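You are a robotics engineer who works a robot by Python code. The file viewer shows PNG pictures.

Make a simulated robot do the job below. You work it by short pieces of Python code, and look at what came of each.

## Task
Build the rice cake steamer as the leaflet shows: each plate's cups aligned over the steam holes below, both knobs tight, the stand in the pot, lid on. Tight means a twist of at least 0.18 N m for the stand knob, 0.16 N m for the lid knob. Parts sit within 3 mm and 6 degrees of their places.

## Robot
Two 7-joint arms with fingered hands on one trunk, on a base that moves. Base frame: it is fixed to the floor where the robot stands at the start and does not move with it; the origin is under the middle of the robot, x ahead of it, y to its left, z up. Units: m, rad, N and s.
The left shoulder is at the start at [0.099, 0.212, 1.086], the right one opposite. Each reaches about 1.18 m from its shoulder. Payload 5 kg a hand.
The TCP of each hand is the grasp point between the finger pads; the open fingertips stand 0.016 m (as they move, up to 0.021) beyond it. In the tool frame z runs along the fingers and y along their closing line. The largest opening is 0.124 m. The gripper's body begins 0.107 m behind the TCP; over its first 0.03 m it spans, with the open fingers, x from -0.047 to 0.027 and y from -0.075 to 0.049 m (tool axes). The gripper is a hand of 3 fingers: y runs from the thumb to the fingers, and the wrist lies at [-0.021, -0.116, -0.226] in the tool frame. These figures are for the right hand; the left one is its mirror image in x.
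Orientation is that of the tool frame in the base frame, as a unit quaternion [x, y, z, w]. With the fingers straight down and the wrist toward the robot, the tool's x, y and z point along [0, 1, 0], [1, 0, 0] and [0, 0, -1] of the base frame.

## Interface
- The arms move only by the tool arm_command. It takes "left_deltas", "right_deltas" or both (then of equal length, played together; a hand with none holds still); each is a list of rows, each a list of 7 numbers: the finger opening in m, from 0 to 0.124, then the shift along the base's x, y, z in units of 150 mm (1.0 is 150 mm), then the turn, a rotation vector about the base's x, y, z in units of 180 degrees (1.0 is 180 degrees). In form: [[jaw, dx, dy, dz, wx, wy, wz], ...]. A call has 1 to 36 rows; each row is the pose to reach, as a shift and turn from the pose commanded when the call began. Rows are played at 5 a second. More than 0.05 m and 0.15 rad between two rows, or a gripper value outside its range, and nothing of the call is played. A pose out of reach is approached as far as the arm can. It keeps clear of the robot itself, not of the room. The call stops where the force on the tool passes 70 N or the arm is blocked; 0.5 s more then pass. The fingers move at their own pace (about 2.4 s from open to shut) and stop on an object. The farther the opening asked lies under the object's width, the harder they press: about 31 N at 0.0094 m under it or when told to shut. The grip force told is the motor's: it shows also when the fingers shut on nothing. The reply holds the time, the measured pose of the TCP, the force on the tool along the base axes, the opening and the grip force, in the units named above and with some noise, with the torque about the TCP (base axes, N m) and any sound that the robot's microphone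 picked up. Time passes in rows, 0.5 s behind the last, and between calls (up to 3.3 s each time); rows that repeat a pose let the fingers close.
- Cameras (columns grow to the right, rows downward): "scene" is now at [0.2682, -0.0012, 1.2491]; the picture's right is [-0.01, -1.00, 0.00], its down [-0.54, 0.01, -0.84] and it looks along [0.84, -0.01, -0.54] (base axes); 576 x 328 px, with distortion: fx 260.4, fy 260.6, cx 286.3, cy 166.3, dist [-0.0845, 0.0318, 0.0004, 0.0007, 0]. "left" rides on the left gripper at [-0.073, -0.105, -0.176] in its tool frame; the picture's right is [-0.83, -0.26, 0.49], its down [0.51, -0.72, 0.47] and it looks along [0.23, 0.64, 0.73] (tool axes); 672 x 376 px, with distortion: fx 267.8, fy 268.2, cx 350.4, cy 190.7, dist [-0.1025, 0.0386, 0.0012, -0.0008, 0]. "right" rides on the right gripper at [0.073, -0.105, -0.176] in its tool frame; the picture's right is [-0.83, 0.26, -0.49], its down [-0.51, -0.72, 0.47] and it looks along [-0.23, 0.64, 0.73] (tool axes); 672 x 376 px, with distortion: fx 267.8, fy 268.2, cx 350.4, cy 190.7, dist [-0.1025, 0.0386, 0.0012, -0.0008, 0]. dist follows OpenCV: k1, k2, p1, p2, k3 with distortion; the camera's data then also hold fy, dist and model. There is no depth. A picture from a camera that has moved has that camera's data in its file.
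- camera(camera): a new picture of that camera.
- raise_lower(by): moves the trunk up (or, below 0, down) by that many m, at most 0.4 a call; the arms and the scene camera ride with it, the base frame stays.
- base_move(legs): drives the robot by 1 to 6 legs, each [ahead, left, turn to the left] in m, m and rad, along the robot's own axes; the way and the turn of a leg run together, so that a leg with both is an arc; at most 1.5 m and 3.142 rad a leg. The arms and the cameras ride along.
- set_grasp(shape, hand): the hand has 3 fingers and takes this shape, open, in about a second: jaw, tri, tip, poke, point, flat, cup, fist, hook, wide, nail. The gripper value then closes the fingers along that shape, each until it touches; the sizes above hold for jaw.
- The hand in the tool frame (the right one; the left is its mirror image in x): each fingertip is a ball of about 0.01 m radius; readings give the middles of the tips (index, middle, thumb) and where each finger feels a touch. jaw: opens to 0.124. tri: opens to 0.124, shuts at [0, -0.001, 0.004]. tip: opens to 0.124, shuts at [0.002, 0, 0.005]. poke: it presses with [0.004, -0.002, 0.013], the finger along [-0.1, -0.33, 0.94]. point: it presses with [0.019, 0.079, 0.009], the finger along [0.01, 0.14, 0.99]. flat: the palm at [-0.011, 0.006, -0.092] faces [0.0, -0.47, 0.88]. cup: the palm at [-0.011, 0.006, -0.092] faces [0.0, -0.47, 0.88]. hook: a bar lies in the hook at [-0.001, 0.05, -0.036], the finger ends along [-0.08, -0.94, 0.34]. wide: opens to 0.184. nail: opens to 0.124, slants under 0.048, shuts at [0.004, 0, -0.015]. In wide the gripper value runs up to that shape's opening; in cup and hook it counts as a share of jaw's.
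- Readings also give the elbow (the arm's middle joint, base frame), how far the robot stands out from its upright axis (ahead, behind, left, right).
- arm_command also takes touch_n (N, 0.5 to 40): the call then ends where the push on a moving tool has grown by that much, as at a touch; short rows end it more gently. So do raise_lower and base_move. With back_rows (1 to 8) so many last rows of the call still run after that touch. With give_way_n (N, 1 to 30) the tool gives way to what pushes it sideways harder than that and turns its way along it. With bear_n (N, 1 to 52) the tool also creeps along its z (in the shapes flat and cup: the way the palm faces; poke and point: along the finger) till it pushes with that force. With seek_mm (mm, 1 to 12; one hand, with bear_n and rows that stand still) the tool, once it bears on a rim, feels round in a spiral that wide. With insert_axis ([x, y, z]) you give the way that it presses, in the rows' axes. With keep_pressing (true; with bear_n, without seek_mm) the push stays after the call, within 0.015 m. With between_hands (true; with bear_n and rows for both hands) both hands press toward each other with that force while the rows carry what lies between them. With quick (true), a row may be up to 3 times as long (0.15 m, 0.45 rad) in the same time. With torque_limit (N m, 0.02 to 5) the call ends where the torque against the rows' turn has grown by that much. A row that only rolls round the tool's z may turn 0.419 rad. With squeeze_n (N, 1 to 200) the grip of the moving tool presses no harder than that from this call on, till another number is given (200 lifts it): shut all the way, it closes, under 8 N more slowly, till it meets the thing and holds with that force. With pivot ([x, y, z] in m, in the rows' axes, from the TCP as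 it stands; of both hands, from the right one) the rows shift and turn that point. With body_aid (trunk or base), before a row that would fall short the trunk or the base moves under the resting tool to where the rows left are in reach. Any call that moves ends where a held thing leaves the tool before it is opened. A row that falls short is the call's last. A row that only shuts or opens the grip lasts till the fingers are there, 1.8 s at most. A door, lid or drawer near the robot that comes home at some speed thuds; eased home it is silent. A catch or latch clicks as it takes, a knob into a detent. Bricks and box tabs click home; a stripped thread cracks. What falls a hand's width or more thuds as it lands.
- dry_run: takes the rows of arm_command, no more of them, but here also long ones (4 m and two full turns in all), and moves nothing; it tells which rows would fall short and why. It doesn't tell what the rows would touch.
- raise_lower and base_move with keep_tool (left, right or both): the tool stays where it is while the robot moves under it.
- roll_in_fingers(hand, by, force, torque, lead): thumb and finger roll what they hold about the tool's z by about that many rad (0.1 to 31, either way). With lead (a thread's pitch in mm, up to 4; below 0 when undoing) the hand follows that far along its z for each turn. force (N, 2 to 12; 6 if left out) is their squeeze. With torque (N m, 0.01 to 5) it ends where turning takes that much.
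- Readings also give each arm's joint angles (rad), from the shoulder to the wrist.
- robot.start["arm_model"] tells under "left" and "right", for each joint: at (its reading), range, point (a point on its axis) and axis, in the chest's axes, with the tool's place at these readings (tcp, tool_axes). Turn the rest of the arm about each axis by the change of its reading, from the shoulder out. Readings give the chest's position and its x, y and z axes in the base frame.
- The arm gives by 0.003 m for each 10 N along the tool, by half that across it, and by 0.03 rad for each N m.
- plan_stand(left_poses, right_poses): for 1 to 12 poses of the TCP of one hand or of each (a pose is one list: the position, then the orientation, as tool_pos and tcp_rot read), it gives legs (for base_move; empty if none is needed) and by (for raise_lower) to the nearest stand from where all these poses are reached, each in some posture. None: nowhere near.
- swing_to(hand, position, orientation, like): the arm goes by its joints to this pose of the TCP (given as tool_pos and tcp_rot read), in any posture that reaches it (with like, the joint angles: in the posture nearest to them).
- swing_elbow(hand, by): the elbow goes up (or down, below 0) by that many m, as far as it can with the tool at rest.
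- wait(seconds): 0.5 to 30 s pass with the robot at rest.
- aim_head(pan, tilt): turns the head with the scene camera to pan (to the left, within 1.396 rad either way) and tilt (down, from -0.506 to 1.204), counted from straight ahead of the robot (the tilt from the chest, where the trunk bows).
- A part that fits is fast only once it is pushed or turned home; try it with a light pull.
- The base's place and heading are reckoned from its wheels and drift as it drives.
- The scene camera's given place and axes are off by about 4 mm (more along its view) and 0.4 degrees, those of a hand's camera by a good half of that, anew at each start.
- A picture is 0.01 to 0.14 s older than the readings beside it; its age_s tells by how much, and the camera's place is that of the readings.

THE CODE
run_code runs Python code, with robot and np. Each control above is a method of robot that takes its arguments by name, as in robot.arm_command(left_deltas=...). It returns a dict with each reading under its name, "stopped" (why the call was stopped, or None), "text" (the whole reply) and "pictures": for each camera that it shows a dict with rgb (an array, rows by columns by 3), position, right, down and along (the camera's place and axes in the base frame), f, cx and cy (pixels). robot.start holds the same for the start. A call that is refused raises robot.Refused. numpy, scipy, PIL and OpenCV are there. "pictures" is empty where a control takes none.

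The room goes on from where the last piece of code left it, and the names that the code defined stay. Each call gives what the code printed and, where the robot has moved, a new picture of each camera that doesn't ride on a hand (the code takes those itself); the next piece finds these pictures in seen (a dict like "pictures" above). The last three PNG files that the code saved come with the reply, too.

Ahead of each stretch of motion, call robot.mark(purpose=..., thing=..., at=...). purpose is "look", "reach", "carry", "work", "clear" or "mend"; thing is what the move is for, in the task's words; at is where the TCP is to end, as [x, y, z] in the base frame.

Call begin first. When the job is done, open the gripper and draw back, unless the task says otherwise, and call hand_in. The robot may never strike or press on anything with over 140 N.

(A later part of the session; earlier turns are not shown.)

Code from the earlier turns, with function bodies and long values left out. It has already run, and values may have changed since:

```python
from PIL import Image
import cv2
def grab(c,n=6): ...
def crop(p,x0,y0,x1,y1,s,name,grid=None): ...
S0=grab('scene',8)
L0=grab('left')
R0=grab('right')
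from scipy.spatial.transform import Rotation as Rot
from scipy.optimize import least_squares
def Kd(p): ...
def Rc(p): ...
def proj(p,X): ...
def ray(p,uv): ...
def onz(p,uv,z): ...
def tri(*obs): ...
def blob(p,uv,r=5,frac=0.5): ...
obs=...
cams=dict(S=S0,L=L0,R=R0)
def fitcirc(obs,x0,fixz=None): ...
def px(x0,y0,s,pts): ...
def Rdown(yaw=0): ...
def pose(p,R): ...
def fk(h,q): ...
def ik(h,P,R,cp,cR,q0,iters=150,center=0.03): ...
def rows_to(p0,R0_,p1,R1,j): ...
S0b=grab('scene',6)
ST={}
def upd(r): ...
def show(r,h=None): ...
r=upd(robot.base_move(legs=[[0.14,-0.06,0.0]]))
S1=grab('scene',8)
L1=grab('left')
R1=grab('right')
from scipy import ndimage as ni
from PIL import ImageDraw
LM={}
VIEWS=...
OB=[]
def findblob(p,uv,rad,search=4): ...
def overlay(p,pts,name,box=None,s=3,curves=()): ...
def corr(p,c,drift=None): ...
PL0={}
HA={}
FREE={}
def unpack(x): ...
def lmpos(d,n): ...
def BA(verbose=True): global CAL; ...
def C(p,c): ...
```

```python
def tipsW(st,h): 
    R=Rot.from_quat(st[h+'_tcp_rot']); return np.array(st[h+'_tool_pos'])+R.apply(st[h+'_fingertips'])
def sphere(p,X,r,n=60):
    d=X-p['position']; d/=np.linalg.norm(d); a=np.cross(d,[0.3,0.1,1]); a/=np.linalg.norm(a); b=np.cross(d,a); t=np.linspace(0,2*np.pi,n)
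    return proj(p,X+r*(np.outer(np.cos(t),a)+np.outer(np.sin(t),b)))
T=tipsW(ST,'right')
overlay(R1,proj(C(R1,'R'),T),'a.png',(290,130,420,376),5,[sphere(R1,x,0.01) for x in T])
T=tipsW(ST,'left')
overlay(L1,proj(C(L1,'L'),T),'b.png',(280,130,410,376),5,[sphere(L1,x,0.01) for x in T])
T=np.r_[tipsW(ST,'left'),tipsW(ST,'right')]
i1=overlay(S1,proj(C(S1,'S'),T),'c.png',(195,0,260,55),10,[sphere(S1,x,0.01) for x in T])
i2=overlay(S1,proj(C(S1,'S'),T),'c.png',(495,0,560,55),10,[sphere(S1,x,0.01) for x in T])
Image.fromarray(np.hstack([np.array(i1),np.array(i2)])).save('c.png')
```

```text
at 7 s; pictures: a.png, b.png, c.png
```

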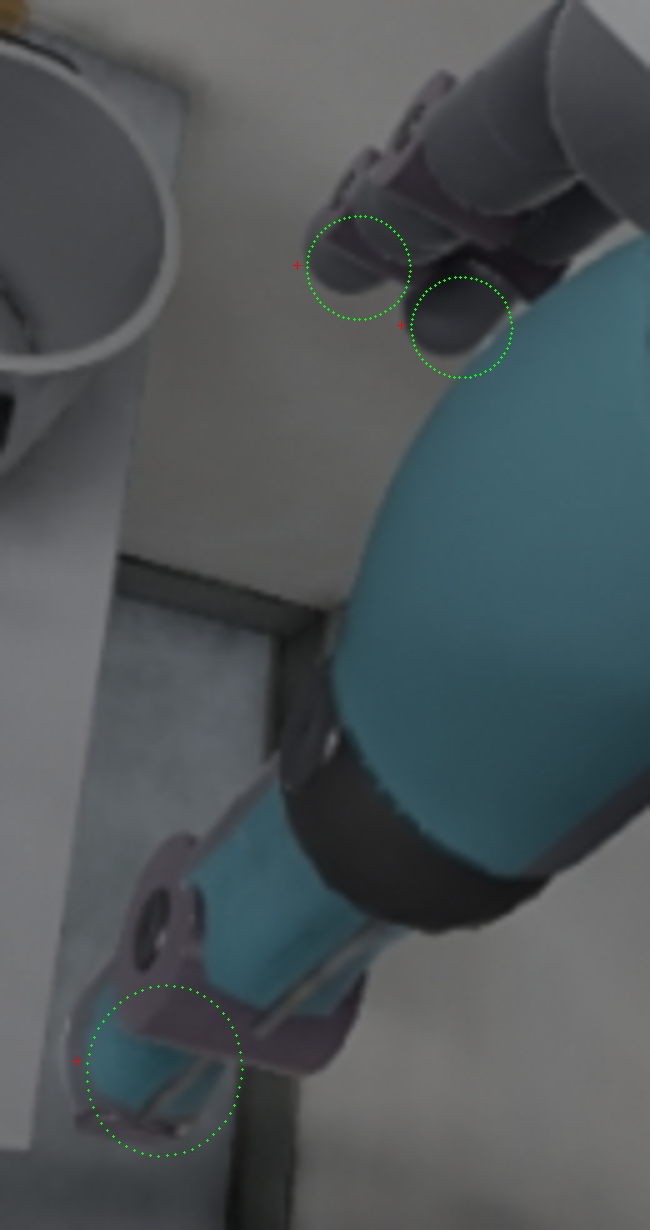

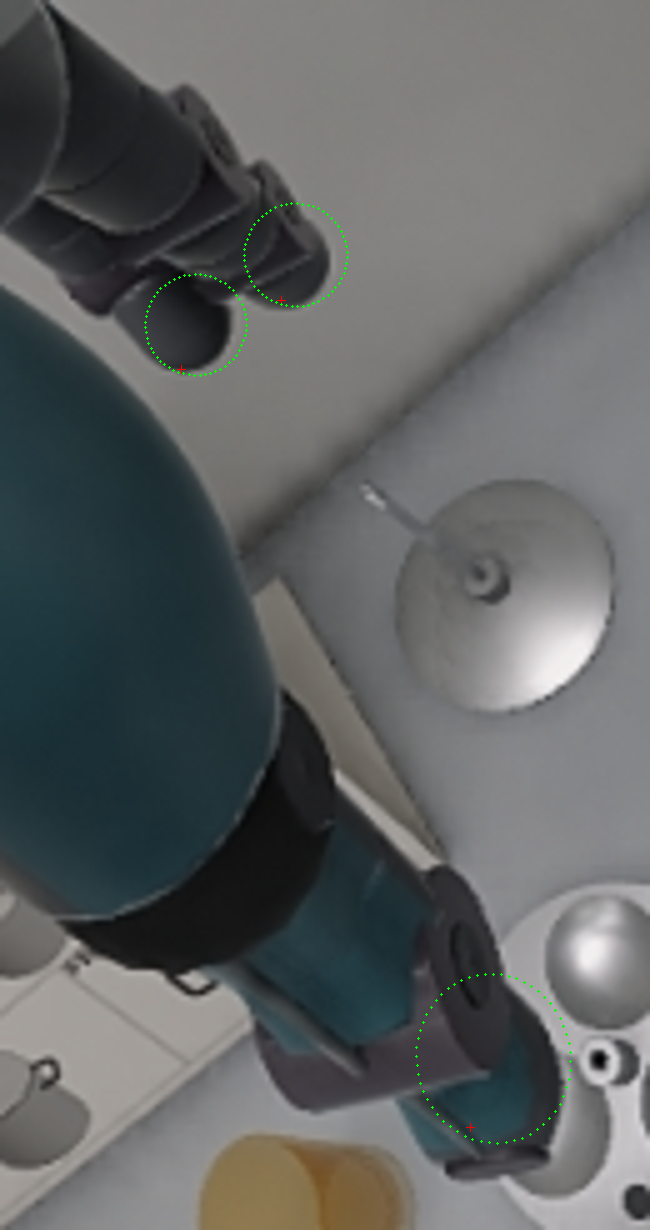

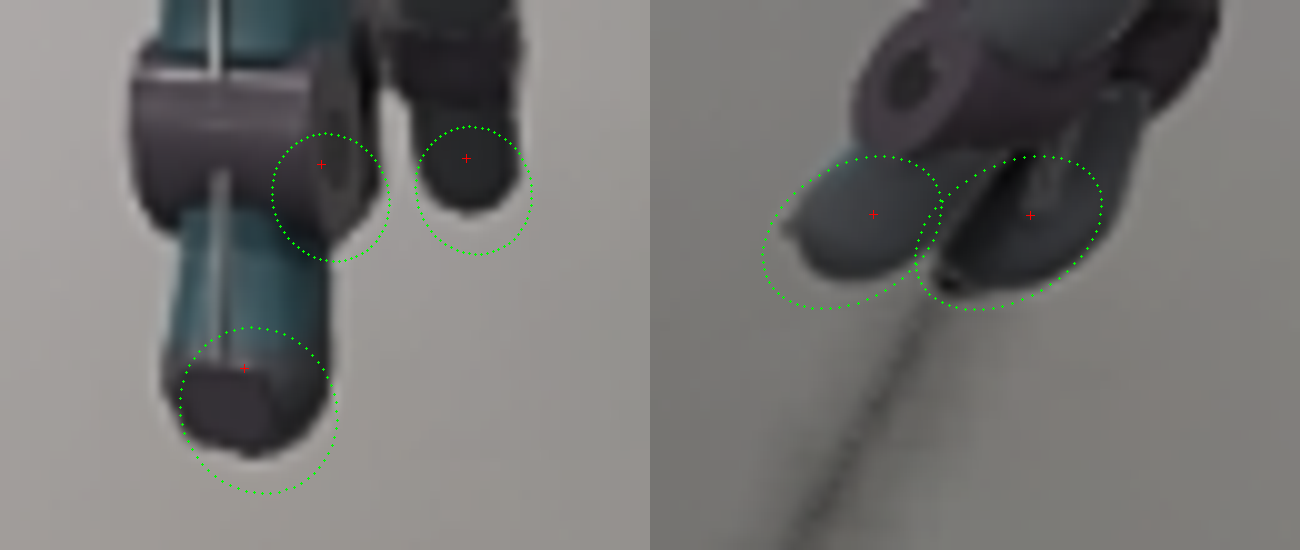

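```python
T=tipsW(ST,'right'); TL=tipsW(ST,'left')
ANCH=[('R1',T[:2].mean(0),proj(R1,T[:2].mean(0))[0]+[-2.3,-2.8],0.9),('L1',TL[:2].mean(0),proj(L1,TL[:2].mean(0))[0]+[-2.1,1.8],0.9),
      ('S1',TL[1],np.array(px(195,0,10,[(470,160)])[0]),0.8),('S1',T[0],np.array(px(495,0,10,[(868-650,215)])[0]),1.0)]
def corr(p,c,drift=None):
    q=dict(p); M=Rc(p); pos=np.array(p['position'])+M.T@c[:3]; M2=(M.T@Rot.from_rotvec(c[3:]).as_matrix()).T
    if drift is not None:
        Rz=Rot.from_rotvec(drift[3:]).as_matrix(); pos=Rz@pos+drift[:3]; M2=M2@Rz.T
    q['position']=pos; q['right'],q['down'],q['along']=M2; return q
def unpack(x):
    d=dict(S=x[0:6],L=x[6:12],R=x[12:18],drift=x[18:24],zp=x[24],rh=x[25],hh=x[26]); j=27
    for k in list('ABCD')+list(FREE): d[k]=x[j:j+3]; j+=3
    for vn in VIEWS: d['v'+vn]=x[j:j+6]; j+=6
    return d
def view(d,vn):
    p,c,ep=VIEWS[vn]; return corr(p,d[c]+d['v'+vn],d['drift'] if ep==0 else None)
def BA(verbose=True,sv=(0.0005,0.001)):
    global CAL
    x0=np.r_[np.zeros(24),0.83,0.05,0.025,np.ravel([PL0[k] for k in 'ABCD']),np.ravel(list(FREE.values())),np.zeros(6*len(VIEWS))]
    byv={vn:[i for i,o in enumerate(OB) if o[0]==vn] for vn in VIEWS}; UV=np.array([o[2] for o in OB]); names=set(o[1] for o in OB)
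    def res(x,split=False):
        d=unpack(x); cv={vn:view(d,vn) for vn in VIEWS}; lp={n:lmpos(d,n) for n in names}; e=np.zeros_like(UV)
        for vn,m in byv.items():
            if m: e[m]=proj(cv[vn],[lp[OB[i][1]] for i in m])-UV[m]
        an=[(proj(cv[vn],X)[0]-uv)/s for vn,X,uv,s in ANCH]
        if split: return e,an
        pr=[d['S'][:3]/[0.004,0.004,0.006],d['S'][3:]/0.006,d['L'][:3]/0.002,d['L'][3:]/0.0035,d['R'][:3]/0.002,d['R'][3:]/0.0035,d['drift']/[0.005,0.005,0.001,0.002,0.002,0.006]]
        pr+=[d['v'+vn]/np.repeat(sv,3) for vn in VIEWS]
        z=e.ravel()/0.3; z=np.sign(z)*np.sqrt(8*(np.sqrt(1+z*z/4)-1))
        return np.r_[z,np.concatenate(pr),np.ravel(an)]
    r=least_squares(res,x0,x_scale=0.001); CAL=unpack(r.x); e,an=res(r.x,True)
    sd=unpack(np.sqrt(np.diag(np.linalg.inv(r.jac.T@r.jac))))
    if verbose:
        print('cost',r.cost,'anch',np.round(an,1).tolist())
        for k in CAL:
            if k[0]!='v': print(k,np.round(CAL[k],4),'+-',np.round(sd[k],4))
        for vn,m in byv.items():
            if m: print(vn,len(m),'rms',np.round(np.sqrt((e[m]**2).mean()),2),'max',np.round(np.abs(e[m]).max(),2),np.round(CAL['v'+vn]*1000,1))
    return e
e=BA()
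```

```text
cost 111.45959580887289 anch [[0.6, 0.8], [2.9, -1.6], [-10.7, -0.1], [3.1, 1.3]]
S [-0.0077  0.0076  0.0014  0.004   0.0048 -0.0109] +- [0.0013 0.0015 0.0009 0.0022 0.0021 0.0014]
L [ 0.001  -0.0013  0.0008 -0.0032 -0.0055  0.0008] +- [0.001  0.001  0.0012 0.0021 0.0023 0.0017]
R [ 0.0018  0.0017 -0.0023  0.0001 -0.0014 -0.0021] +- [0.0009 0.0009 0.0012 0.0019 0.002  0.0016]
drift [-0.0021  0.0012  0.0005  0.0002 -0.0006  0.0007] +- [0.0013 0.0015 0.0008 0.0014 0.0011 0.0013]
zp 0.8241 +- 0.0021
rh 0.0507 +- 0.0002
hh 0.0243 +- 0.0003
A [0.7911 0.1427 0.8023] +- [0.0015 0.0012 0.0041]
B [ 0.6502 -0.     -0.1538] +- [0.0011 0.0009 0.0035]
C [ 0.7131 -0.1765  1.0887] +- [0.0012 0.0007 0.0029]
D [ 0.9062 -0.0966  1.5741] +- [0.0017 0.0008 0.0039]
S0 16 rms 0.19 max 0.56 [-0.3 -0.3  0.4 -0.  -0.9  0.9]
L0 16 rms 0.16 max 0.46 [-0.1 -0.1 -0.3  0.1  0.5 -0.7]
R0 16 rms 0.1 max 0.28 [-0.1 -0.3  0.   0.5  0.1  0.2]
S0b 4 rms 0.43 max 0.81 [ 0.7  0.2  0.2 -0.2  1.2 -0.6]
S1 12 rms 0.21 max 0.45 [-0.6  0.1 -0.5  0.4 -0.1 -0.7]
L1 8 rms 0.12 max 0.24 [ 0.2  0.   0.4 -0.4 -1.   0.8]
R1 8 rms 0.06 max 0.16 [ 0.2  0.4 -0.2 -0.5 -0.3 -0.4]
at 7 s; pictures: none, as the robot has not moved
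```

```python
ANCH[2]=('S1',TL[0],np.array(px(195,0,10,[(470,160)])[0]),0.8)
FREE['rodtop']=np.array([1.007,0.11,0.965]); FREE['collar']=np.array([1.007,0.11,0.84])
OB+=[('S1','rodtop',np.array(px(200,105,14,[(320,168)])[0])),('L1','rodtop',np.array(px(340,215,14,[(183,172)])[0])),('R1','rodtop',np.array(px(60,35,11,[(320,86)])[0]))]
OB+=[('S1','collar',np.array(px(200,105,14,[(400,645)])[0])),('L1','collar',np.array(px(340,215,14,[(511,425)])[0])),('R1','collar',np.array(px(60,35,11,[(467,594)])[0])),('L0','collar',np.array(px(335,115,5,[(150,278)])[0]))]
e=BA()
V={vn:view(CAL,vn) for vn in VIEWS}
print('stand base',fitcirc([(V['S0'],px(195,100,7,[(251,385),(300,335),(400,314),(480,333),(512,375),(470,425),(370,448),(280,425)])),
 (V['L0'],px(335,115,5,[(68,340),(110,250),(205,205),(270,235),(285,290),(240,375),(150,412),(90,395)])),
 (V['R0'],px(5,0,5.5,[(756,270),(790,222),(860,208),(980,238),(1070,330),(1030,388),(950,402),(820,365)])),
 (V['L1'],px(340,215,14,[(266,500),(400,232),(610,152),(800,250),(880,460),(780,715),(550,810),(340,722)])),
 (V['R1'],px(60,35,11,[(82,640),(180,510),(380,462),(660,520),(835,715),(740,855),(520,900),(220,815)])),
 (V['S1'],px(200,105,14,[(140,750),(260,605),(470,560),(630,610),(685,715),(580,865),(375,912),(195,865)]))],[1.011,0.111,0.825,0.055]))
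```

```text
cost 19.034474449206918 anch [[-0.4, -0.2], [-0.0, -0.6], [0.2, 0.4], [0.7, 0.1]]
S [ 0.0003  0.0022  0.0043 -0.0006  0.0009 -0.0052] +- [0.0012 0.0014 0.0009 0.0021 0.002  0.0014]
L [ 0.0017 -0.0017  0.001  -0.0011  0.0022 -0.0016] +- [0.001  0.0009 0.0011 0.0021 0.0022 0.0017]
R [ 0.0023  0.0021 -0.0021 -0.0015  0.0003 -0.0015] +- [0.0009 0.0009 0.0012 0.0019 0.002  0.0016]
drift [ 0.0007  0.0005  0.0011 -0.0006 -0.0009 -0.0002] +- [0.0013 0.0014 0.0008 0.0014 0.0011 0.0013]
zp 0.8314 +- 0.002
rh 0.05 +- 0.0002
hh 0.024 +- 0.0003
A [0.7899 0.1342 0.7992] +- [0.0014 0.0012 0.0041]
B [ 0.6506 -0.006  -0.1567] +- [0.0011 0.0008 0.0035]
C [ 0.712  -0.1805  1.0859] +- [0.0012 0.0007 0.0029]
D [ 0.9029 -0.1019  1.5733] +- [0.0017 0.0008 0.0039]
rodtop [1.0088 0.1093 0.9654] +- [0.0021 0.0013 0.0019]
collar [1.0076 0.1091 0.8485] +- [0.0022 0.0014 0.0024]
S0 16 rms 0.11 max 0.29 [-0.2 -0.1  0.1  0.1 -0.2  0.1]
L0 17 rms 0.14 max 0.52 [ 0.2 -0.2 -0.4  0.   1.  -0.5]
R0 16 rms 0.08 max 0.21 [ 0.  -0.2 -0.1  0.4 -0.1  0.3]
S0b 4 rms 0.07 max 0.14 [ 0.   0.3 -0.1 -0.6 -0.1 -0.4]
S1 14 rms 0.11 max 0.35 [ 0.2 -0.1 -0.   0.5  0.3  0.2]
L1 10 rms 0.09 max 0.19 [-0.1  0.1  0.4 -0.1 -0.8  0.4]
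R1 10 rms 0.07 max 0.13 [ 0.1  0.3 -0.1 -0.6  0.1 -0.4]
stand base (array([1.007 , 0.1095, 0.8252, 0.0606]), np.float64(0.43))
at 7 s; pictures: none, as the robot has not moved
```

```python
from scipy.spatial.transform import Slerp
def cur(h): return np.array(ST[h+'_tool_pos'],float), Rot.from_quat(ST[h+'_tcp_rot'])
JAW={'left':0.124,'right':0.124}
def asR(r): return r if isinstance(r,Rot) else Rdown(r)
def plan(h,wps,v=0.04,w=0.11,blend=0.04,n=None,ramp=2.0,start=None):
    p0,R0_=cur(h) if start is None else start; P=[p0];Rs=[R0_];J=[JAW[h]]
    for wp in wps:
        P.append(np.array(wp[0],float)); Rs.append(Rs[-1] if wp[1] is None else asR(wp[1])); J.append(wp[2] if len(wp)>2 else J[-1])
    P=np.array(P); seg=[max(np.linalg.norm(P[i+1]-P[i])/v,(Rs[i+1]*Rs[i].inv()).magnitude()/w,1e-3) for i in range(len(wps))]
    s=np.r_[0,np.cumsum(seg)]; Ltot=s[-1]; sl=Slerp(s,Rot.concatenate(Rs))
    N=n or max(1,int(np.ceil(Ltot+min(ramp,Ltot))))
    t=np.linspace(0,1,401); a=min(0.5,ramp/N); vel=np.clip(np.minimum(t,1-t)/max(a,1e-6),0,1); u=np.cumsum(vel); u=(u-u[0])/(u[-1]-u[0])
    ss=np.interp(np.arange(1,N+1)/N,t,u)*Ltot; out=[]
    for x in ss:
        b=min(blend/v,x,Ltot-x); xs=np.clip(x+np.linspace(-b,b,9),0,Ltot)
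        p=np.array([np.interp(xs,s,P[:,i]).mean() for i in range(3)]); out.append((p,sl(xs).mean(),float(np.interp(x,s,J))))
    rows=[[float(np.clip(j,0,0.184)),*map(float,(p-p0)/0.15),*map(float,(R*R0_.inv()).as_rotvec()/np.pi)] for p,R,j in out]
    return rows
def go(right=None,left=None,hold=0,dry=False,quiet=False,pk={},**kw):
    A={h:w for h,w in (('right',right),('left',left)) if w is not None}
    rows={h:plan(h,w,**pk) for h,w in A.items()}; N=max(len(r) for r in rows.values())
    pk2=dict(pk); pk2['n']=N
    rows={h:plan(h,w,**pk2) for h,w in A.items()}
    for h in rows: rows[h]+= [rows[h][-1]]*hold
    args={h+'_deltas':r for h,r in rows.items()}
    if dry:
        r=robot.dry_run(**args); print(N,'rows',r['text']); return r
    r=upd(robot.arm_command(**args,**kw))
    for h in rows: JAW[h]=rows[h][-1][0]
    if not quiet: show(r,list(A)[0] if len(A)==1 else None)
    return r
ZP=0.8314
def tcp_for(h,X,R,off): return np.array(X)-asR(R).apply(off)
HUBOFF=np.array([-0.004,0.002,0.0])
pD=tcp_for('right',[*CAL['D'][:2],ZP+0.022],5,HUBOFF)
Rw=[([0.85,-0.17,1.02],5,0.06),(pD+[0,0,0.06],5,0.05)]
Lw=[([0.69,0.30,1.20],0,0.09),([0.667,0.35,1.10],0,0.06)]
go(right=Rw,left=Lw,dry=True)
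robot.mark(purpose='reach',thing='first plate',at=list(map(float,pD)))
r=go(right=Rw,left=Lw)
R2=grab('right'); L2=grab('left'); S2=grab('scene')
Image.fromarray(R2['rgb']).resize((1344,752),Image.LANCZOS).save('r.png')
Image.fromarray(L2['rgb']).resize((1344,752),Image.LANCZOS).save('l.png')
```

```text
15 rows every row is in reach
left fingertips at the last pose, as now bent (base frame): [[0.738, 0.341, 1.096], [0.738, 0.366, 1.095], [0.595, 0.35, 1.098]]
right fingertips at the last pose, as now bent (base frame): [[0.971, -0.083, 0.909], [0.974, -0.108, 0.908], [0.829, -0.104, 0.911]]
t 10.6 stopped None
left [0.6671, 0.3504, 1.0989] rpy [ 0.  -0.2 -0.2] F [0.2, -0.5, 0.1] T [0.0, 0.01, 0.03] w 0.0603 g 0.2 
   q [2.105, 1.663, -1.168, 2.356, -1.716, 1.356, -2.412] el [0.216, 0.6315, 1.1939] tips [[-0.0092, 0.0383, 0.0049], [0.0166, 0.0408, 0.005], [-0.0002, -0.0399, 0.0041]]
right [0.9018, -0.0972, 0.9133] rpy [-0.3  0.   5.1] F [0.6, 0.3, -0.3] T [-0.04, 0.01, 0.01] w 0.0501 g 0.2 
   q [1.735, 0.606, -1.192, 1.92, -2.395, 1.517, -2.073] el [0.6051, -0.5201, 1.0381] tips [[0.0077, 0.0347, 0.0061], [-0.0147, 0.0344, 0.0049], [0.0004, -0.036, 0.0044]]
  >> left joints allow a turn about the tool's z of: [0.349, -0.873]
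  >> right joints allow a turn about the tool's z of: [5.236, -0.698]
at 11 s; pictures: scene, r.png, l.png
```

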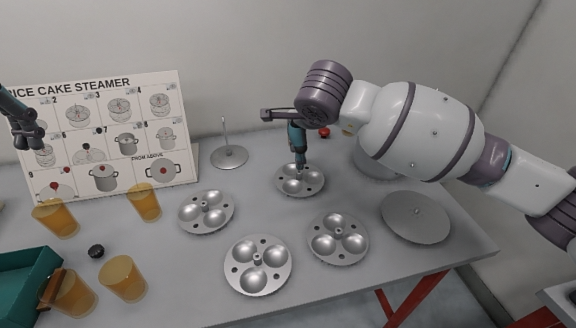

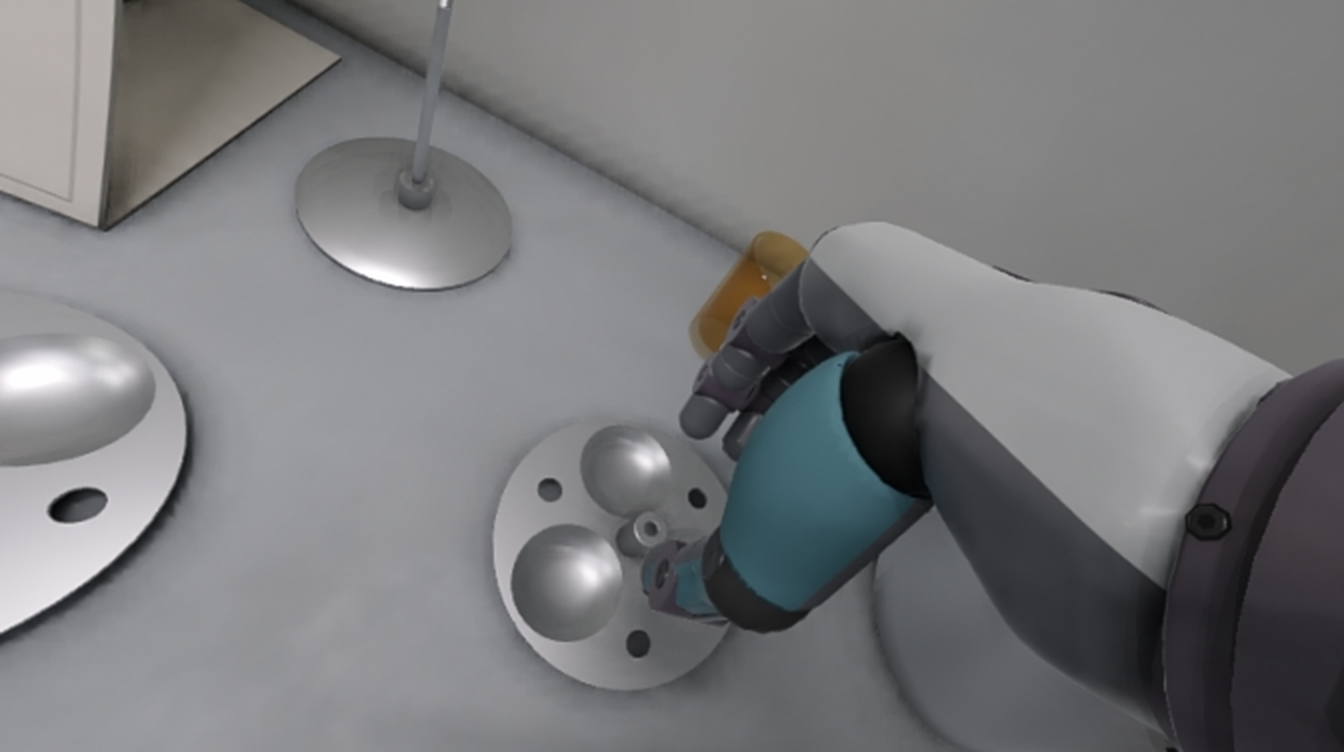

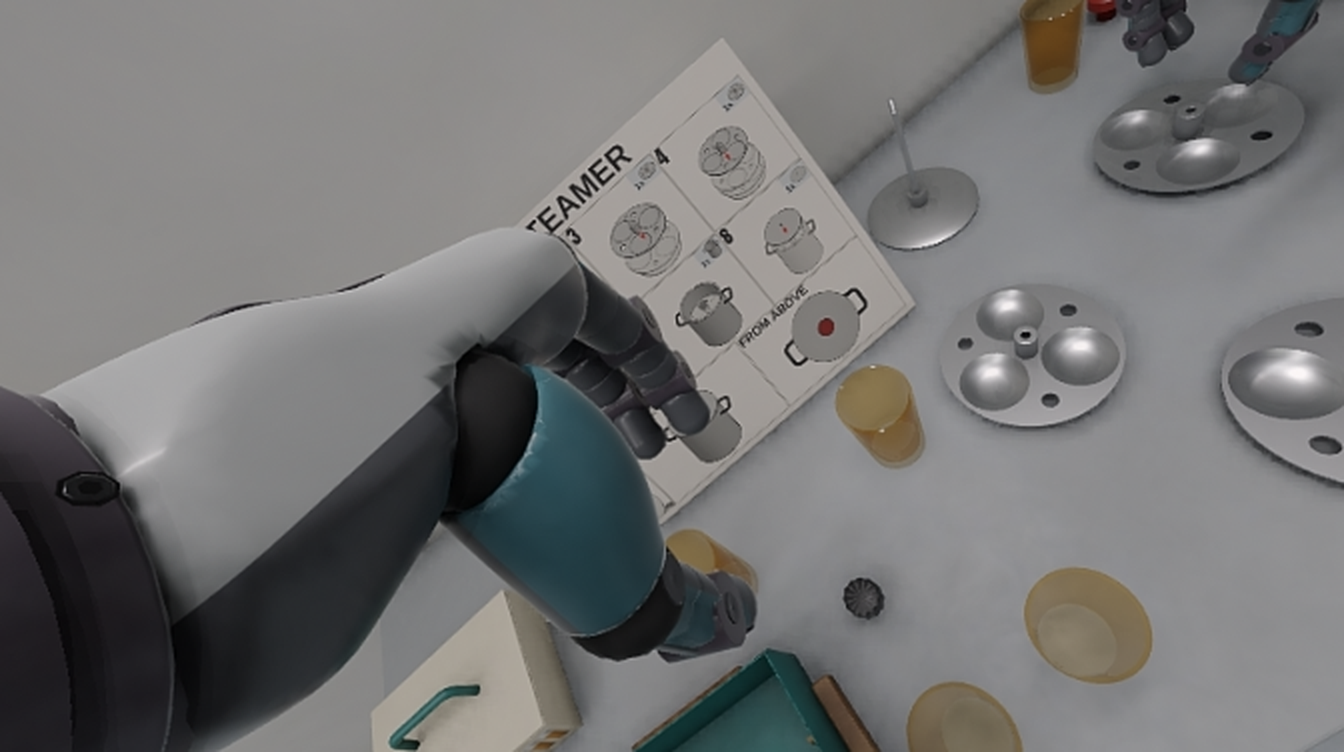

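```python
def addview(vn,p,c,names,skip=(),tol=3.5):
    VIEWS[vn]=(p,c,1); pc=C(p,c); pts=[]
    for n in names:
        if n in skip: continue
        X=lmpos(CAL,n); uv=proj(pc,X)[0]
        if (X-p['position'])@p['along']<0.08: continue
        e=proj(pc,X+np.array([[0.006,0,0],[0,0.006,0]]))-uv; rad=np.linalg.svd(e)[1][0]
        b=holefit(p,pc,X)
        if b is None: continue
        print(vn,n,np.round(uv,1),np.round(b[0]-uv,2),'q',round(b[1],1))
        if np.linalg.norm(b[0]-uv)<tol and b[1]>4: OB.append((vn,n,b[0])); pts.append(b[0])
    return pts
RH=0.0062
def edgescore(g,uv_in,uv_out):
    a=ni.map_coordinates(g,[uv_in[:,1],uv_in[:,0]],order=1); b=ni.map_coordinates(g,[uv_out[:,1],uv_out[:,0]],order=1); return b-a
def holefit(p,pc,X,r=None,search=4,axes=np.eye(3)):
    r=r or RH; g=p['rgb'].astype(float).mean(2); H,W=g.shape; t=np.linspace(0,2*np.pi,48,endpoint=False)
    c0=proj(pc,X)[0]; ring=proj(pc,X+r*(np.outer(np.cos(t),axes[0])+np.outer(np.sin(t),axes[1])))
    if ring.min()<3 or ring[:,0].max()>W-4 or ring[:,1].max()>H-4: return None
    tg=np.roll(ring,-1,0)-np.roll(ring,1,0); nr=np.c_[tg[:,1],-tg[:,0]]; nr/=np.linalg.norm(nr,axis=1,keepdims=True); nr*=np.sign(((ring-c0)*nr).sum())
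    f=lambda d: np.sqrt(np.clip(edgescore(g,ring+d-0.8*nr,ring+d+0.8*nr),0,None)).mean()
    best=np.zeros(2)
    for st,n in ((0.5,int(search*2)),(0.1,5)):
        c=[best+st*np.array([i,j]) for i in range(-n,n+1) for j in range(-n,n+1)]; sc=[f(d) for d in c]; best=c[int(np.argmax(sc))]
    return c0+best,max(sc)**2
HN=[k+str(i) for k in 'ABCD' for i in (1,2,3)]
pts=addview('R2',R2,'R',HN); ptl=addview('L2',L2,'L',HN)
pc=C(R2,'R')
overlay(R2,pts+list(proj(pc,[CAL['collar'],lmpos(CAL,'D0')])),'a.png',(235,195,385,355),7)
overlay(R2,list(proj(pc,[CAL['collar']])),'b.png',(135,0,270,155),7)
overlay(L2,ptl+list(proj(C(L2,'L'),[CAL['collar'],CAL['rodtop']])),'c.png',(400,30,672,320),4)
```

```text
R2 A2 [ 38.3 247.3] [0.8 4.5] q 101.3
R2 D1 [274.2 242.3] [0.3 2.2] q 66.0
R2 D2 [348.3 247.4] [-0.1  1.4] q 58.0
R2 D3 [317.8 319.7] [0.8 1.7] q 51.2
L2 A1 [482.3 171.9] [-0.2 -0.5] q 67.3
L2 A2 [533.8 154.9] [-0.2 -0.2] q 69.2
L2 A3 [525.1 200. ] [-0.4 -0.3] q 87.7
L2 B1 [655.1 164.5] [-1.2 -0.2] q 57.0
L2 D1 [565.6  82. ] [-0.3  0.2] q 53.5
L2 D2 [586.   48.9] [-0.5  0.3] q 55.7
L2 D3 [630.8  67.1] [-0.6  0.3] q 58.2
at 11 s; pictures: a.png, b.png, c.png
```

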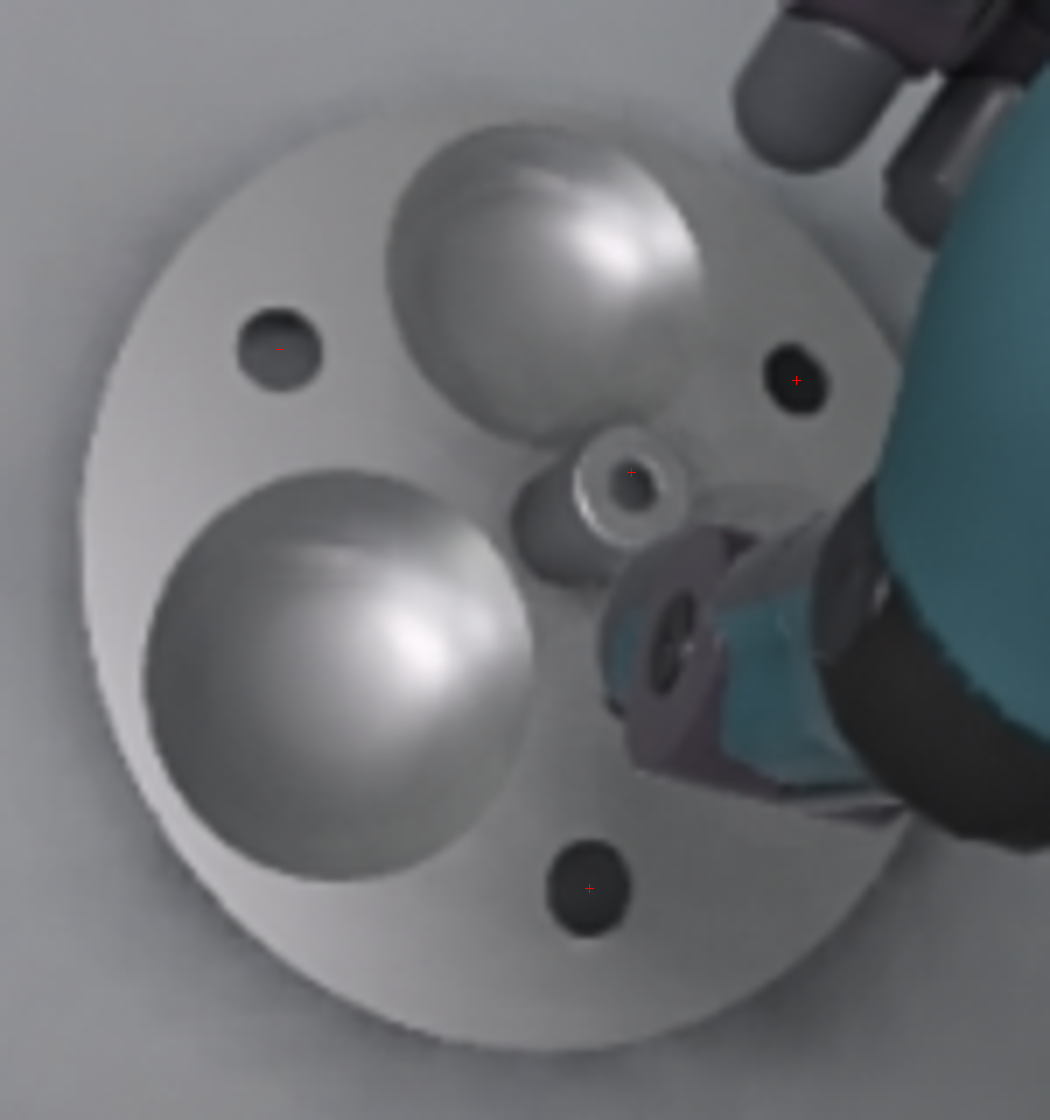

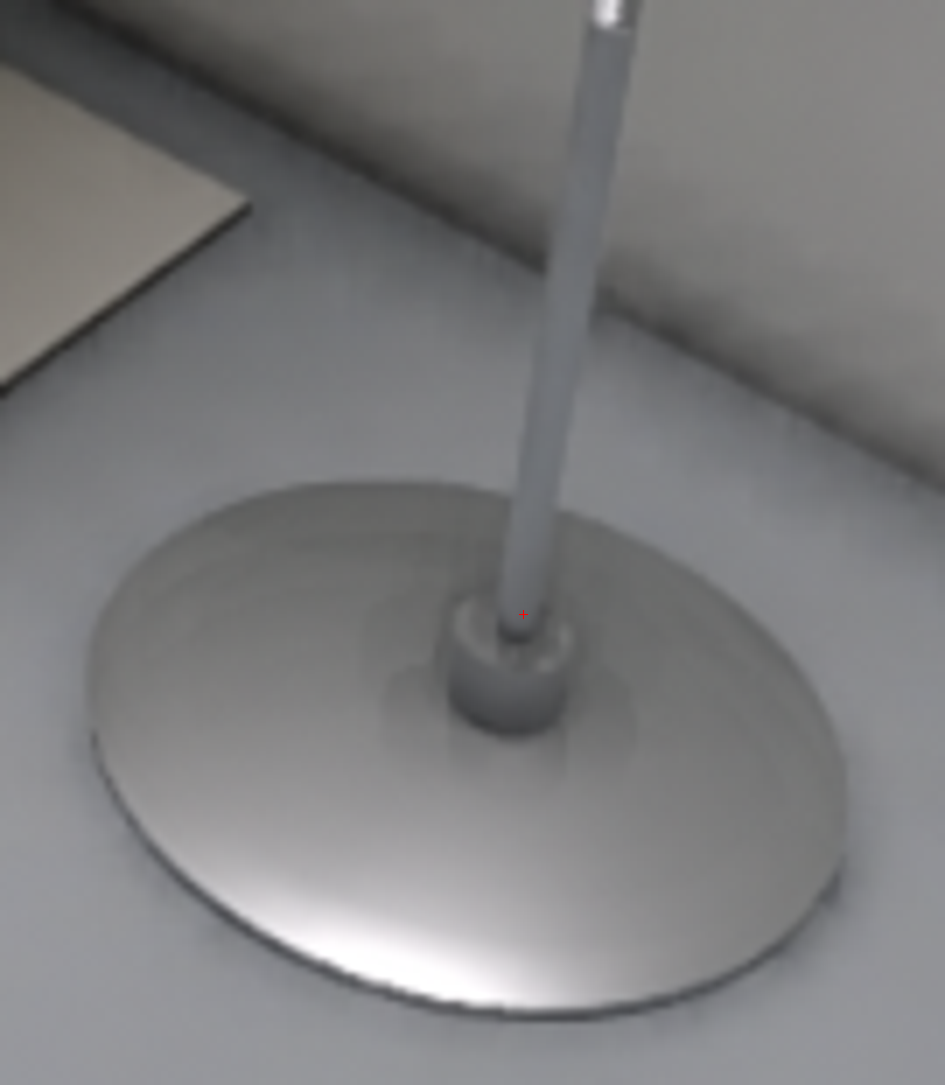

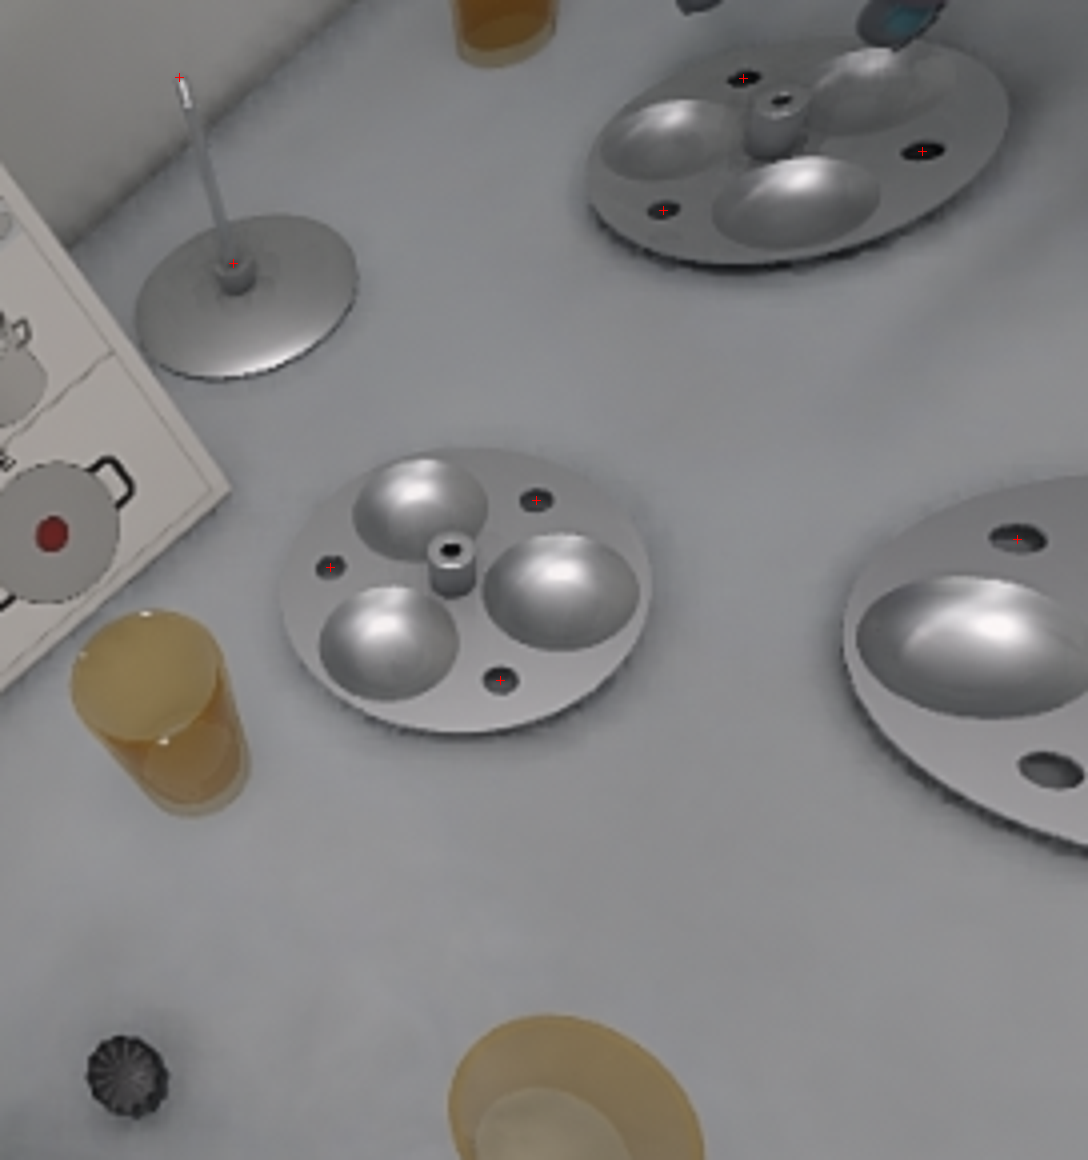

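```python
OB+=[('R2','D0',np.array(px(235,195,7,[(632,486)])[0])),('R2','collar',np.array(px(135,0,7,[(517,627)])[0])),('R2','A2',np.array([39.1,251.8])),
     ('L2','rodtop',np.array(px(400,30,4,[(182,78)])[0])),('L2','A0',np.array(px(400,30,4,[(451,549)])[0])),('L2','D0',np.array(px(400,30,4,[(781,100)])[0]))]
e=BA()
V={vn:view(CAL,vn) for vn in VIEWS}
z=CAL['zp']+CAL['hh']
print('bore',fitcirc([(V['R2'],px(235,195,7,[(608,484),(632,460),(657,488),(634,513),(614,503),(650,467)]))],[0.903,-0.102,z,0.004],z))
print('hub',fitcirc([(V['R2'],px(235,195,7,[(573,485),(630,423),(690,488),(632,548),(590,530),(590,440)]))],[0.903,-0.102,z,0.009],z))
print('plate',fitcirc([(V['R2'],px(235,195,7,[(82,530),(150,280),(300,140),(540,1052),(250,940),(780,975),(820,260)]))],[0.903,-0.102,z,0.07],CAL['zp']))
# rod width
for uv in ([(560,180+0),(612,180)],):
    pass
g=R2['rgb'].astype(float).mean(2)
for row in (10,20,30): print(row,np.round(g[row,210:230]))
X=np.array([*CAL['collar'][:2],0.93]); d=X-V['R2']['position']; s=np.cross(d,[0,0,1]); s/=np.linalg.norm(s); print(proj(V['R2'],[X-0.003*s,X+0.003*s]))
```

```text
cost 33.0454830193983 anch [[-0.7, 0.4], [-0.4, -1.0], [-0.1, 0.1], [0.4, 0.1]]
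S [ 0.0001  0.0019  0.0045 -0.0011  0.0021 -0.0051] +- [0.0012 0.0013 0.0008 0.002  0.0018 0.0013]
L [ 0.0017 -0.0011  0.0009 -0.0002  0.0037 -0.0023] +- [0.0009 0.0008 0.001  0.0015 0.0018 0.0013]
R [ 0.0024  0.0007 -0.0025 -0.0042  0.0012 -0.0012] +- [0.0007 0.0007 0.001  0.0016 0.0014 0.0013]
drift [ 0.0008  0.0004  0.0008 -0.0005 -0.0011 -0.0002] +- [0.0011 0.0013 0.0008 0.0014 0.001  0.0012]
zp 0.8315 +- 0.0011
rh 0.05 +- 0.0001
hh 0.0242 +- 0.0003
A [0.7896 0.1332 0.7953] +- [0.0009 0.0007 0.0033]
B [ 0.6504 -0.0065 -0.1573] +- [0.0008 0.0006 0.0033]
C [ 0.7116 -0.181   1.085 ] +- [0.0009 0.0006 0.0027]
D [ 0.9024 -0.1027  1.5751] +- [0.001  0.0006 0.0027]
rodtop [1.0079 0.1079 0.9653] +- [0.0012 0.0008 0.0011]
collar [1.0071 0.1085 0.8481] +- [0.0014 0.001  0.0016]
S0 16 rms 0.1 max 0.23 [-0.2 -0.2  0.2  0.2 -0.1  0.1]
L0 17 rms 0.17 max 0.71 [ 0.2 -0.3 -0.2  0.3  0.8 -0.3]
R0 16 rms 0.1 max 0.24 [ 0.   0.1 -0.2  0.3 -0.4 -0.3]
S0b 4 rms 0.08 max 0.14 [-0.   0.2 -0.1 -0.5 -0.3 -0.3]
S1 14 rms 0.11 max 0.29 [ 0.2 -0.  -0.   0.3  0.5  0.1]
L1 10 rms 0.15 max 0.47 [-0.2  0.1  0.6 -0.1 -0.9  0.4]
R1 10 rms 0.11 max 0.25 [ 0.   0.6  0.  -0.4 -0.  -1.5]
R2 6 rms 0.22 max 0.46 [ 0.1 -0.7 -0.  -0.2  0.5  1.7]
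L2 10 rms 0.14 max 0.38 [ 0.1  0.1 -0.4 -0.2  0.4 -0.4]
bore (array([ 0.9024, -0.1026, -0.3925,  0.0038]), np.float64(0.1))
hub (array([ 0.9024, -0.1025,  0.8581,  0.0089]), np.float64(0.21))
plate (array([ 0.9024, -0.1024,  0.8557,  0.0702]), np.float64(0.54))
10 [120. 121. 122. 122. 122. 123. 124. 118. 109. 108. 108. 108. 106. 105. 106. 127. 128. 127. 127. 128.]
20 [112. 112. 113. 113. 113. 112. 106. 106. 108. 109. 108. 106. 106. 122. 125. 125. 125. 125. 126. 128.]
30 [ 87.  89.  91.  97. 101. 106. 110. 112. 112. 111. 110. 112. 116. 116. 115. 116. 117. 117. 118. 119.]
[[215.7341  23.0464]
 [222.6565  25.5266]]
at 11 s; pictures: none, as the robot has not moved
```

```python
ZP=CAL['zp']
pD=tcp_for('right',[*CAL['D'][:2],ZP+0.0215],5,HUBOFF)
r=go(right=[(pD,5,0.04)],pk=dict(v=0.025))
r=upd(robot.arm_command(right_deltas=[[0.0,0,0,0,0,0,0]]*2,squeeze_n=12)); JAW['right']=0.0; show(r,'right')
R3=grab('right')
pc=C(R3,'R')
overlay(R3,list(proj(pc,[lmpos(CAL,'D'+str(i)) for i in range(4)])),'a.png',(230,150,430,376),5)
```

```text
t 12.1 stopped None
right [0.899, -0.0995, 0.8542] rpy [ 0.2 -0.2  5.3] F [-0.7, 0.1, -0.7] T [0.01, 0.01, -0.01] w 0.0396 g 0.1 
   q [1.667, 0.62, -1.232, 1.908, -2.464, 1.438, -2.054] el [0.5914, -0.5267, 1.0123] tips [[0.0084, 0.0298, 0.0054], [-0.0151, 0.0295, 0.0051], [-0.0008, -0.0312, 0.0028]]
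  >> right joints allow a turn about the tool's z of: [5.236, -0.698]
t 14.2 stopped None
right [0.8989, -0.0995, 0.854] rpy [ 0.2 -0.3  5.3] F [-0.7, 0.9, -0.8] T [-0.01, 0.01, 0.02] w 0.0088 g 8.1 
   q [1.665, 0.62, -1.232, 1.908, -2.466, 1.438, -2.053] el [0.5914, -0.5267, 1.0123] tips [[0.0088, 0.0049, 0.0039], [-0.0159, 0.016, 0.0042], [0.0012, -0.0144, 0.0036]]
  >> left_mean force: [-0.04, 0.06, -0.08]
  >> right_mean force: [0.05, 0.13, 0.19]
  >> right_touch: [[0.0005, 0.0021, 0.0036], [-0.011, 0.0096, 0.0037], [-0.0027, -0.0071, 0.0029]]
  >> right joints allow a turn about the tool's z of: [5.236, -0.698]
at 14 s; pictures: scene, a.png
```

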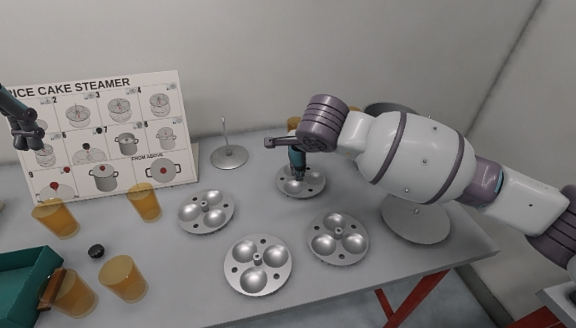

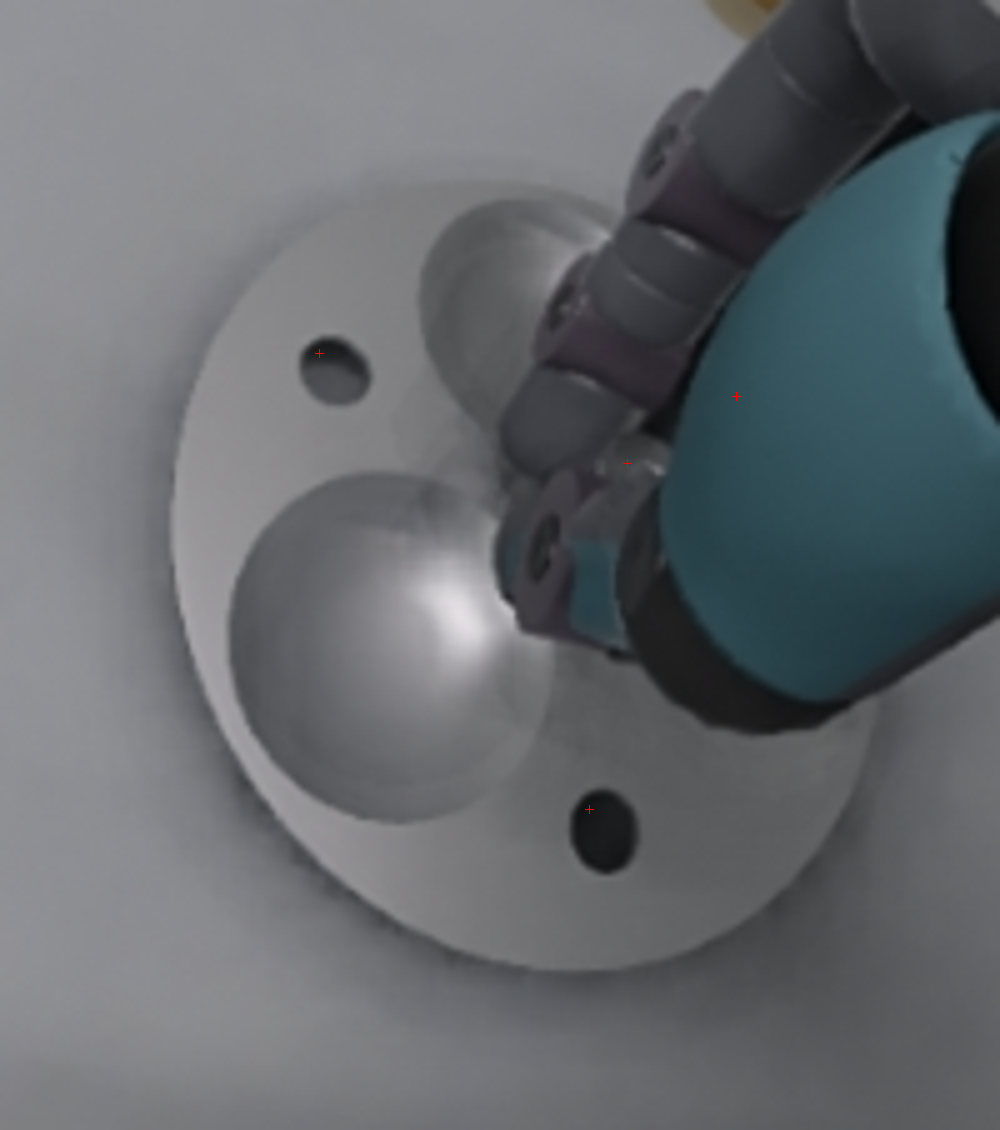

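```python
print('cup',fitcirc([(V['R2'],px(235,195,7,[(143,680),(200,525),(335,468),(480,535),(533,670),(480,815),(335,882),(195,820)]))],[0.87,-0.08,ZP,0.027],ZP))
print('hole',fitcirc([(V['R2'],px(235,195,7,[(547,888),(589,839),(631,888),(589,937)]))],[0.859,-0.128,ZP,0.006],ZP))
def circ(c,r,n,z=0):
    t=np.linspace(0,2*np.pi,n,endpoint=False); return np.c_[c[0]+r*np.cos(t),c[1]+r*np.sin(t),np.full(n,z)],np.c_[-np.sin(t),np.cos(t),np.zeros(n)]
def plate_model(rc,rcup):
    Ps=[];Ts=[];K=[]
    for k,(c,r,n) in enumerate([((0,0),0.0702,150)]+[((0.05*np.cos(a),0.05*np.sin(a)),RH,24) for a in np.radians([0,120,240])]+[((rc*np.cos(a),rc*np.sin(a)),rcup,60) for a in np.radians([60,180,300])]):
        a,b=circ(c,r,n); Ps.append(a);Ts.append(b);K+=[0 if k==0 else 1 if k<4 else 2]*n
    return np.vstack(Ps),np.vstack(Ts),np.array(K)
def edges(p,pc,X,T,mask,rng,sign=None,minq=4,sig=0.6):
    g=ni.gaussian_filter(p['rgb'].astype(float).mean(2),sig); H,W=g.shape
    uv=proj(pc,X); tg=proj(pc,X+1e-4*T)-uv; tg/=np.linalg.norm(tg,axis=1,keepdims=True); nr=np.c_[-tg[:,1],tg[:,0]]
    s=np.arange(-rng-0.5,rng+0.51,0.25); Q=uv[:,None]+s[None,:,None]*nr[:,None]
    ok=(Q[...,0].min(1)>1)&(Q[...,1].min(1)>1)&(Q[...,0].max(1)<W-2)&(Q[...,1].max(1)<H-2)
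    if mask is not None: ok&=ni.map_coordinates(mask.astype(float),[Q[...,1],Q[...,0]],order=1).max(1)<0.1
    prof=ni.map_coordinates(g,[Q[...,1],Q[...,0]],order=3); gr=prof[:,4:]-prof[:,:-4]; sm=s[2:-2]
    sc=np.abs(gr)
    if sign is not None: sc=np.where(sign[:,None]==0,sc,gr*sign[:,None])
    j=sc.argmax(1); q=sc.max(1); ok&=(j>0)&(j<len(sm)-1)&(q>minq); jj=np.clip(j,1,len(sm)-2); i=np.arange(len(j))
    a,b,c=sc[i,jj-1],sc[i,jj],sc[i,jj+1]; off=sm[jj]+0.25*0.5*(a-c)/np.minimum(a-2*b+c,-1e-9)
    return uv+off[:,None]*nr,nr,ok,q
def fitmodel(views,model,c0,R0_,free=(0,1,2,3,4,5),rngs=(5,3,2,1.5),prior=None,name=None,box=None,s=5):
    # views: list of (picture, corrected camera, mask); returns centre, rotation
    P,T,K=model; c=np.array(c0,float); R=R0_; free=list(free)
    for rng in rngs:
        E=[edges(p,pc,c+R.apply(P),R.apply(T),m,rng) for p,pc,m in views]
        def st(x):
            y=np.zeros(6); y[free]=x; return c+y[:3],Rot.from_rotvec(y[3:])*R
        def res(x):
            c2,R2_=st(x); out=[]
            for (p,pc,m),(uv,nr,ok,q) in zip(views,E):
                out.append((((proj(pc,c2+R2_.apply(P[ok]))-uv[ok])*nr[ok]).sum(1))*np.clip(q[ok]/12,0.3,1))
            if prior is not None: out.append(0.3*np.r_[c2-c0,(R2_*R0_.inv()).as_rotvec()]/prior)
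            return np.concatenate(out)
        r=least_squares(res,np.zeros(len(free)),x_scale=np.array([1e-3]*3+[1e-2]*3)[free],loss='cauchy',f_scale=max(0.3,rng/5)); c,R=st(r.x)
    if name:
        p,pc,m=views[0]; uv,nr,ok,q=E[0]; allp=proj(pc,c+R.apply(P))
        if box is None: lo=np.maximum(allp.min(0)-12,0).astype(int); hi=np.minimum(allp.max(0)+12,p['rgb'].shape[1::-1]).astype(int); box=(*lo,*hi); s=min(12,1000/max(hi-lo))
        overlay(p,[proj(pc,c)[0]],name,box,s,[allp[ok]])
    return c,R,(sum(e[2].sum() for e in E),round(float(np.median(np.abs(r.fun))),2))
def polymask(polys,shape=(376,672)):
    m=np.zeros(shape,np.uint8)
    for q in polys: cv2.fillPoly(m,[np.round(np.array(q)).astype(np.int32)],1)
    return m
MASKR=polymask([px(230,150,5,[(690,80),(615,160),(610,225),(530,290),(490,420),(480,560),(505,645),(620,675),(740,745),(850,720),(2200,640),(2200,-200),(800,-200),(740,40)])])
```

```text
cup (array([ 0.8687, -0.0833,  0.8321,  0.0274]), np.float64(0.15))
hole (array([ 0.8596, -0.1282,  0.8314,  0.0063]), np.float64(0.0))
at 14 s; pictures: none, as the robot has not moved
```

```python
PM=plate_model(0.0388,0.0274)
def Rz(d): return Rot.from_euler('z',d,degrees=True)
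def report(c,R,h='right'):
    p,Rt=cur(h); e=R.as_euler('zyx',degrees=True); n=R.apply([0,0,1]); xa=R.apply([1,0,0])
    print('centre',np.round(c,4),'in tool',np.round(Rt.inv().apply(c-p),4),'angle',round(np.degrees(np.arctan2(xa[1],xa[0]))%120,1),'lean x,y deg',np.round(np.degrees(n[:2]),2))
c,R,q=fitmodel([(R3,C(R3,'R'),MASKR)],PM,[0.900,-0.105,ZP],Rz(90),rngs=(6,4,2,1.5)); report(c,R); print(q)
p,Rt=cur('right'); HP=(Rt.inv().apply(c-p),Rt.inv()*R)
ROD=np.array([1.0075,0.108,0.9653])
def camat(h,P,R):
    p,Rt=cur(h); pic=robot.camera(camera=h)['pictures'][h]; pc=C(pic,h[0].upper()); D=asR(R)*Rt.inv(); q=dict(pc)
    q['position']=np.array(P)+D.apply(pc['position']-p)
    for k in ('right','down','along'): q[k]=D.apply(pc[k])
    return q
vp=np.array([0.962,0.02,1.02]); pc=camat('right',vp,30); print('rod in view',proj(pc,[ROD,ROD-[0,0,0.1]]))
d=ROD-pc['position']; t=(vp[2]-0.0225-pc['position'][2])/d[2]; print('ray distance from plate centre',np.linalg.norm((pc['position']+t*d-vp)[:2]))
```

```text
centre [ 0.9008 -0.1067  0.8316] in tool [-0.0074  0.0011  0.0224] angle 90.0 lean x,y deg [ 0.32 -0.32]
(np.int64(213), 0.1)
rod in view [[305.1891 173.6628]
 [278.9274 210.5905]]
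ray distance from plate centre 0.08020017908322175
at 14 s; pictures: none, as the robot has not moved
```

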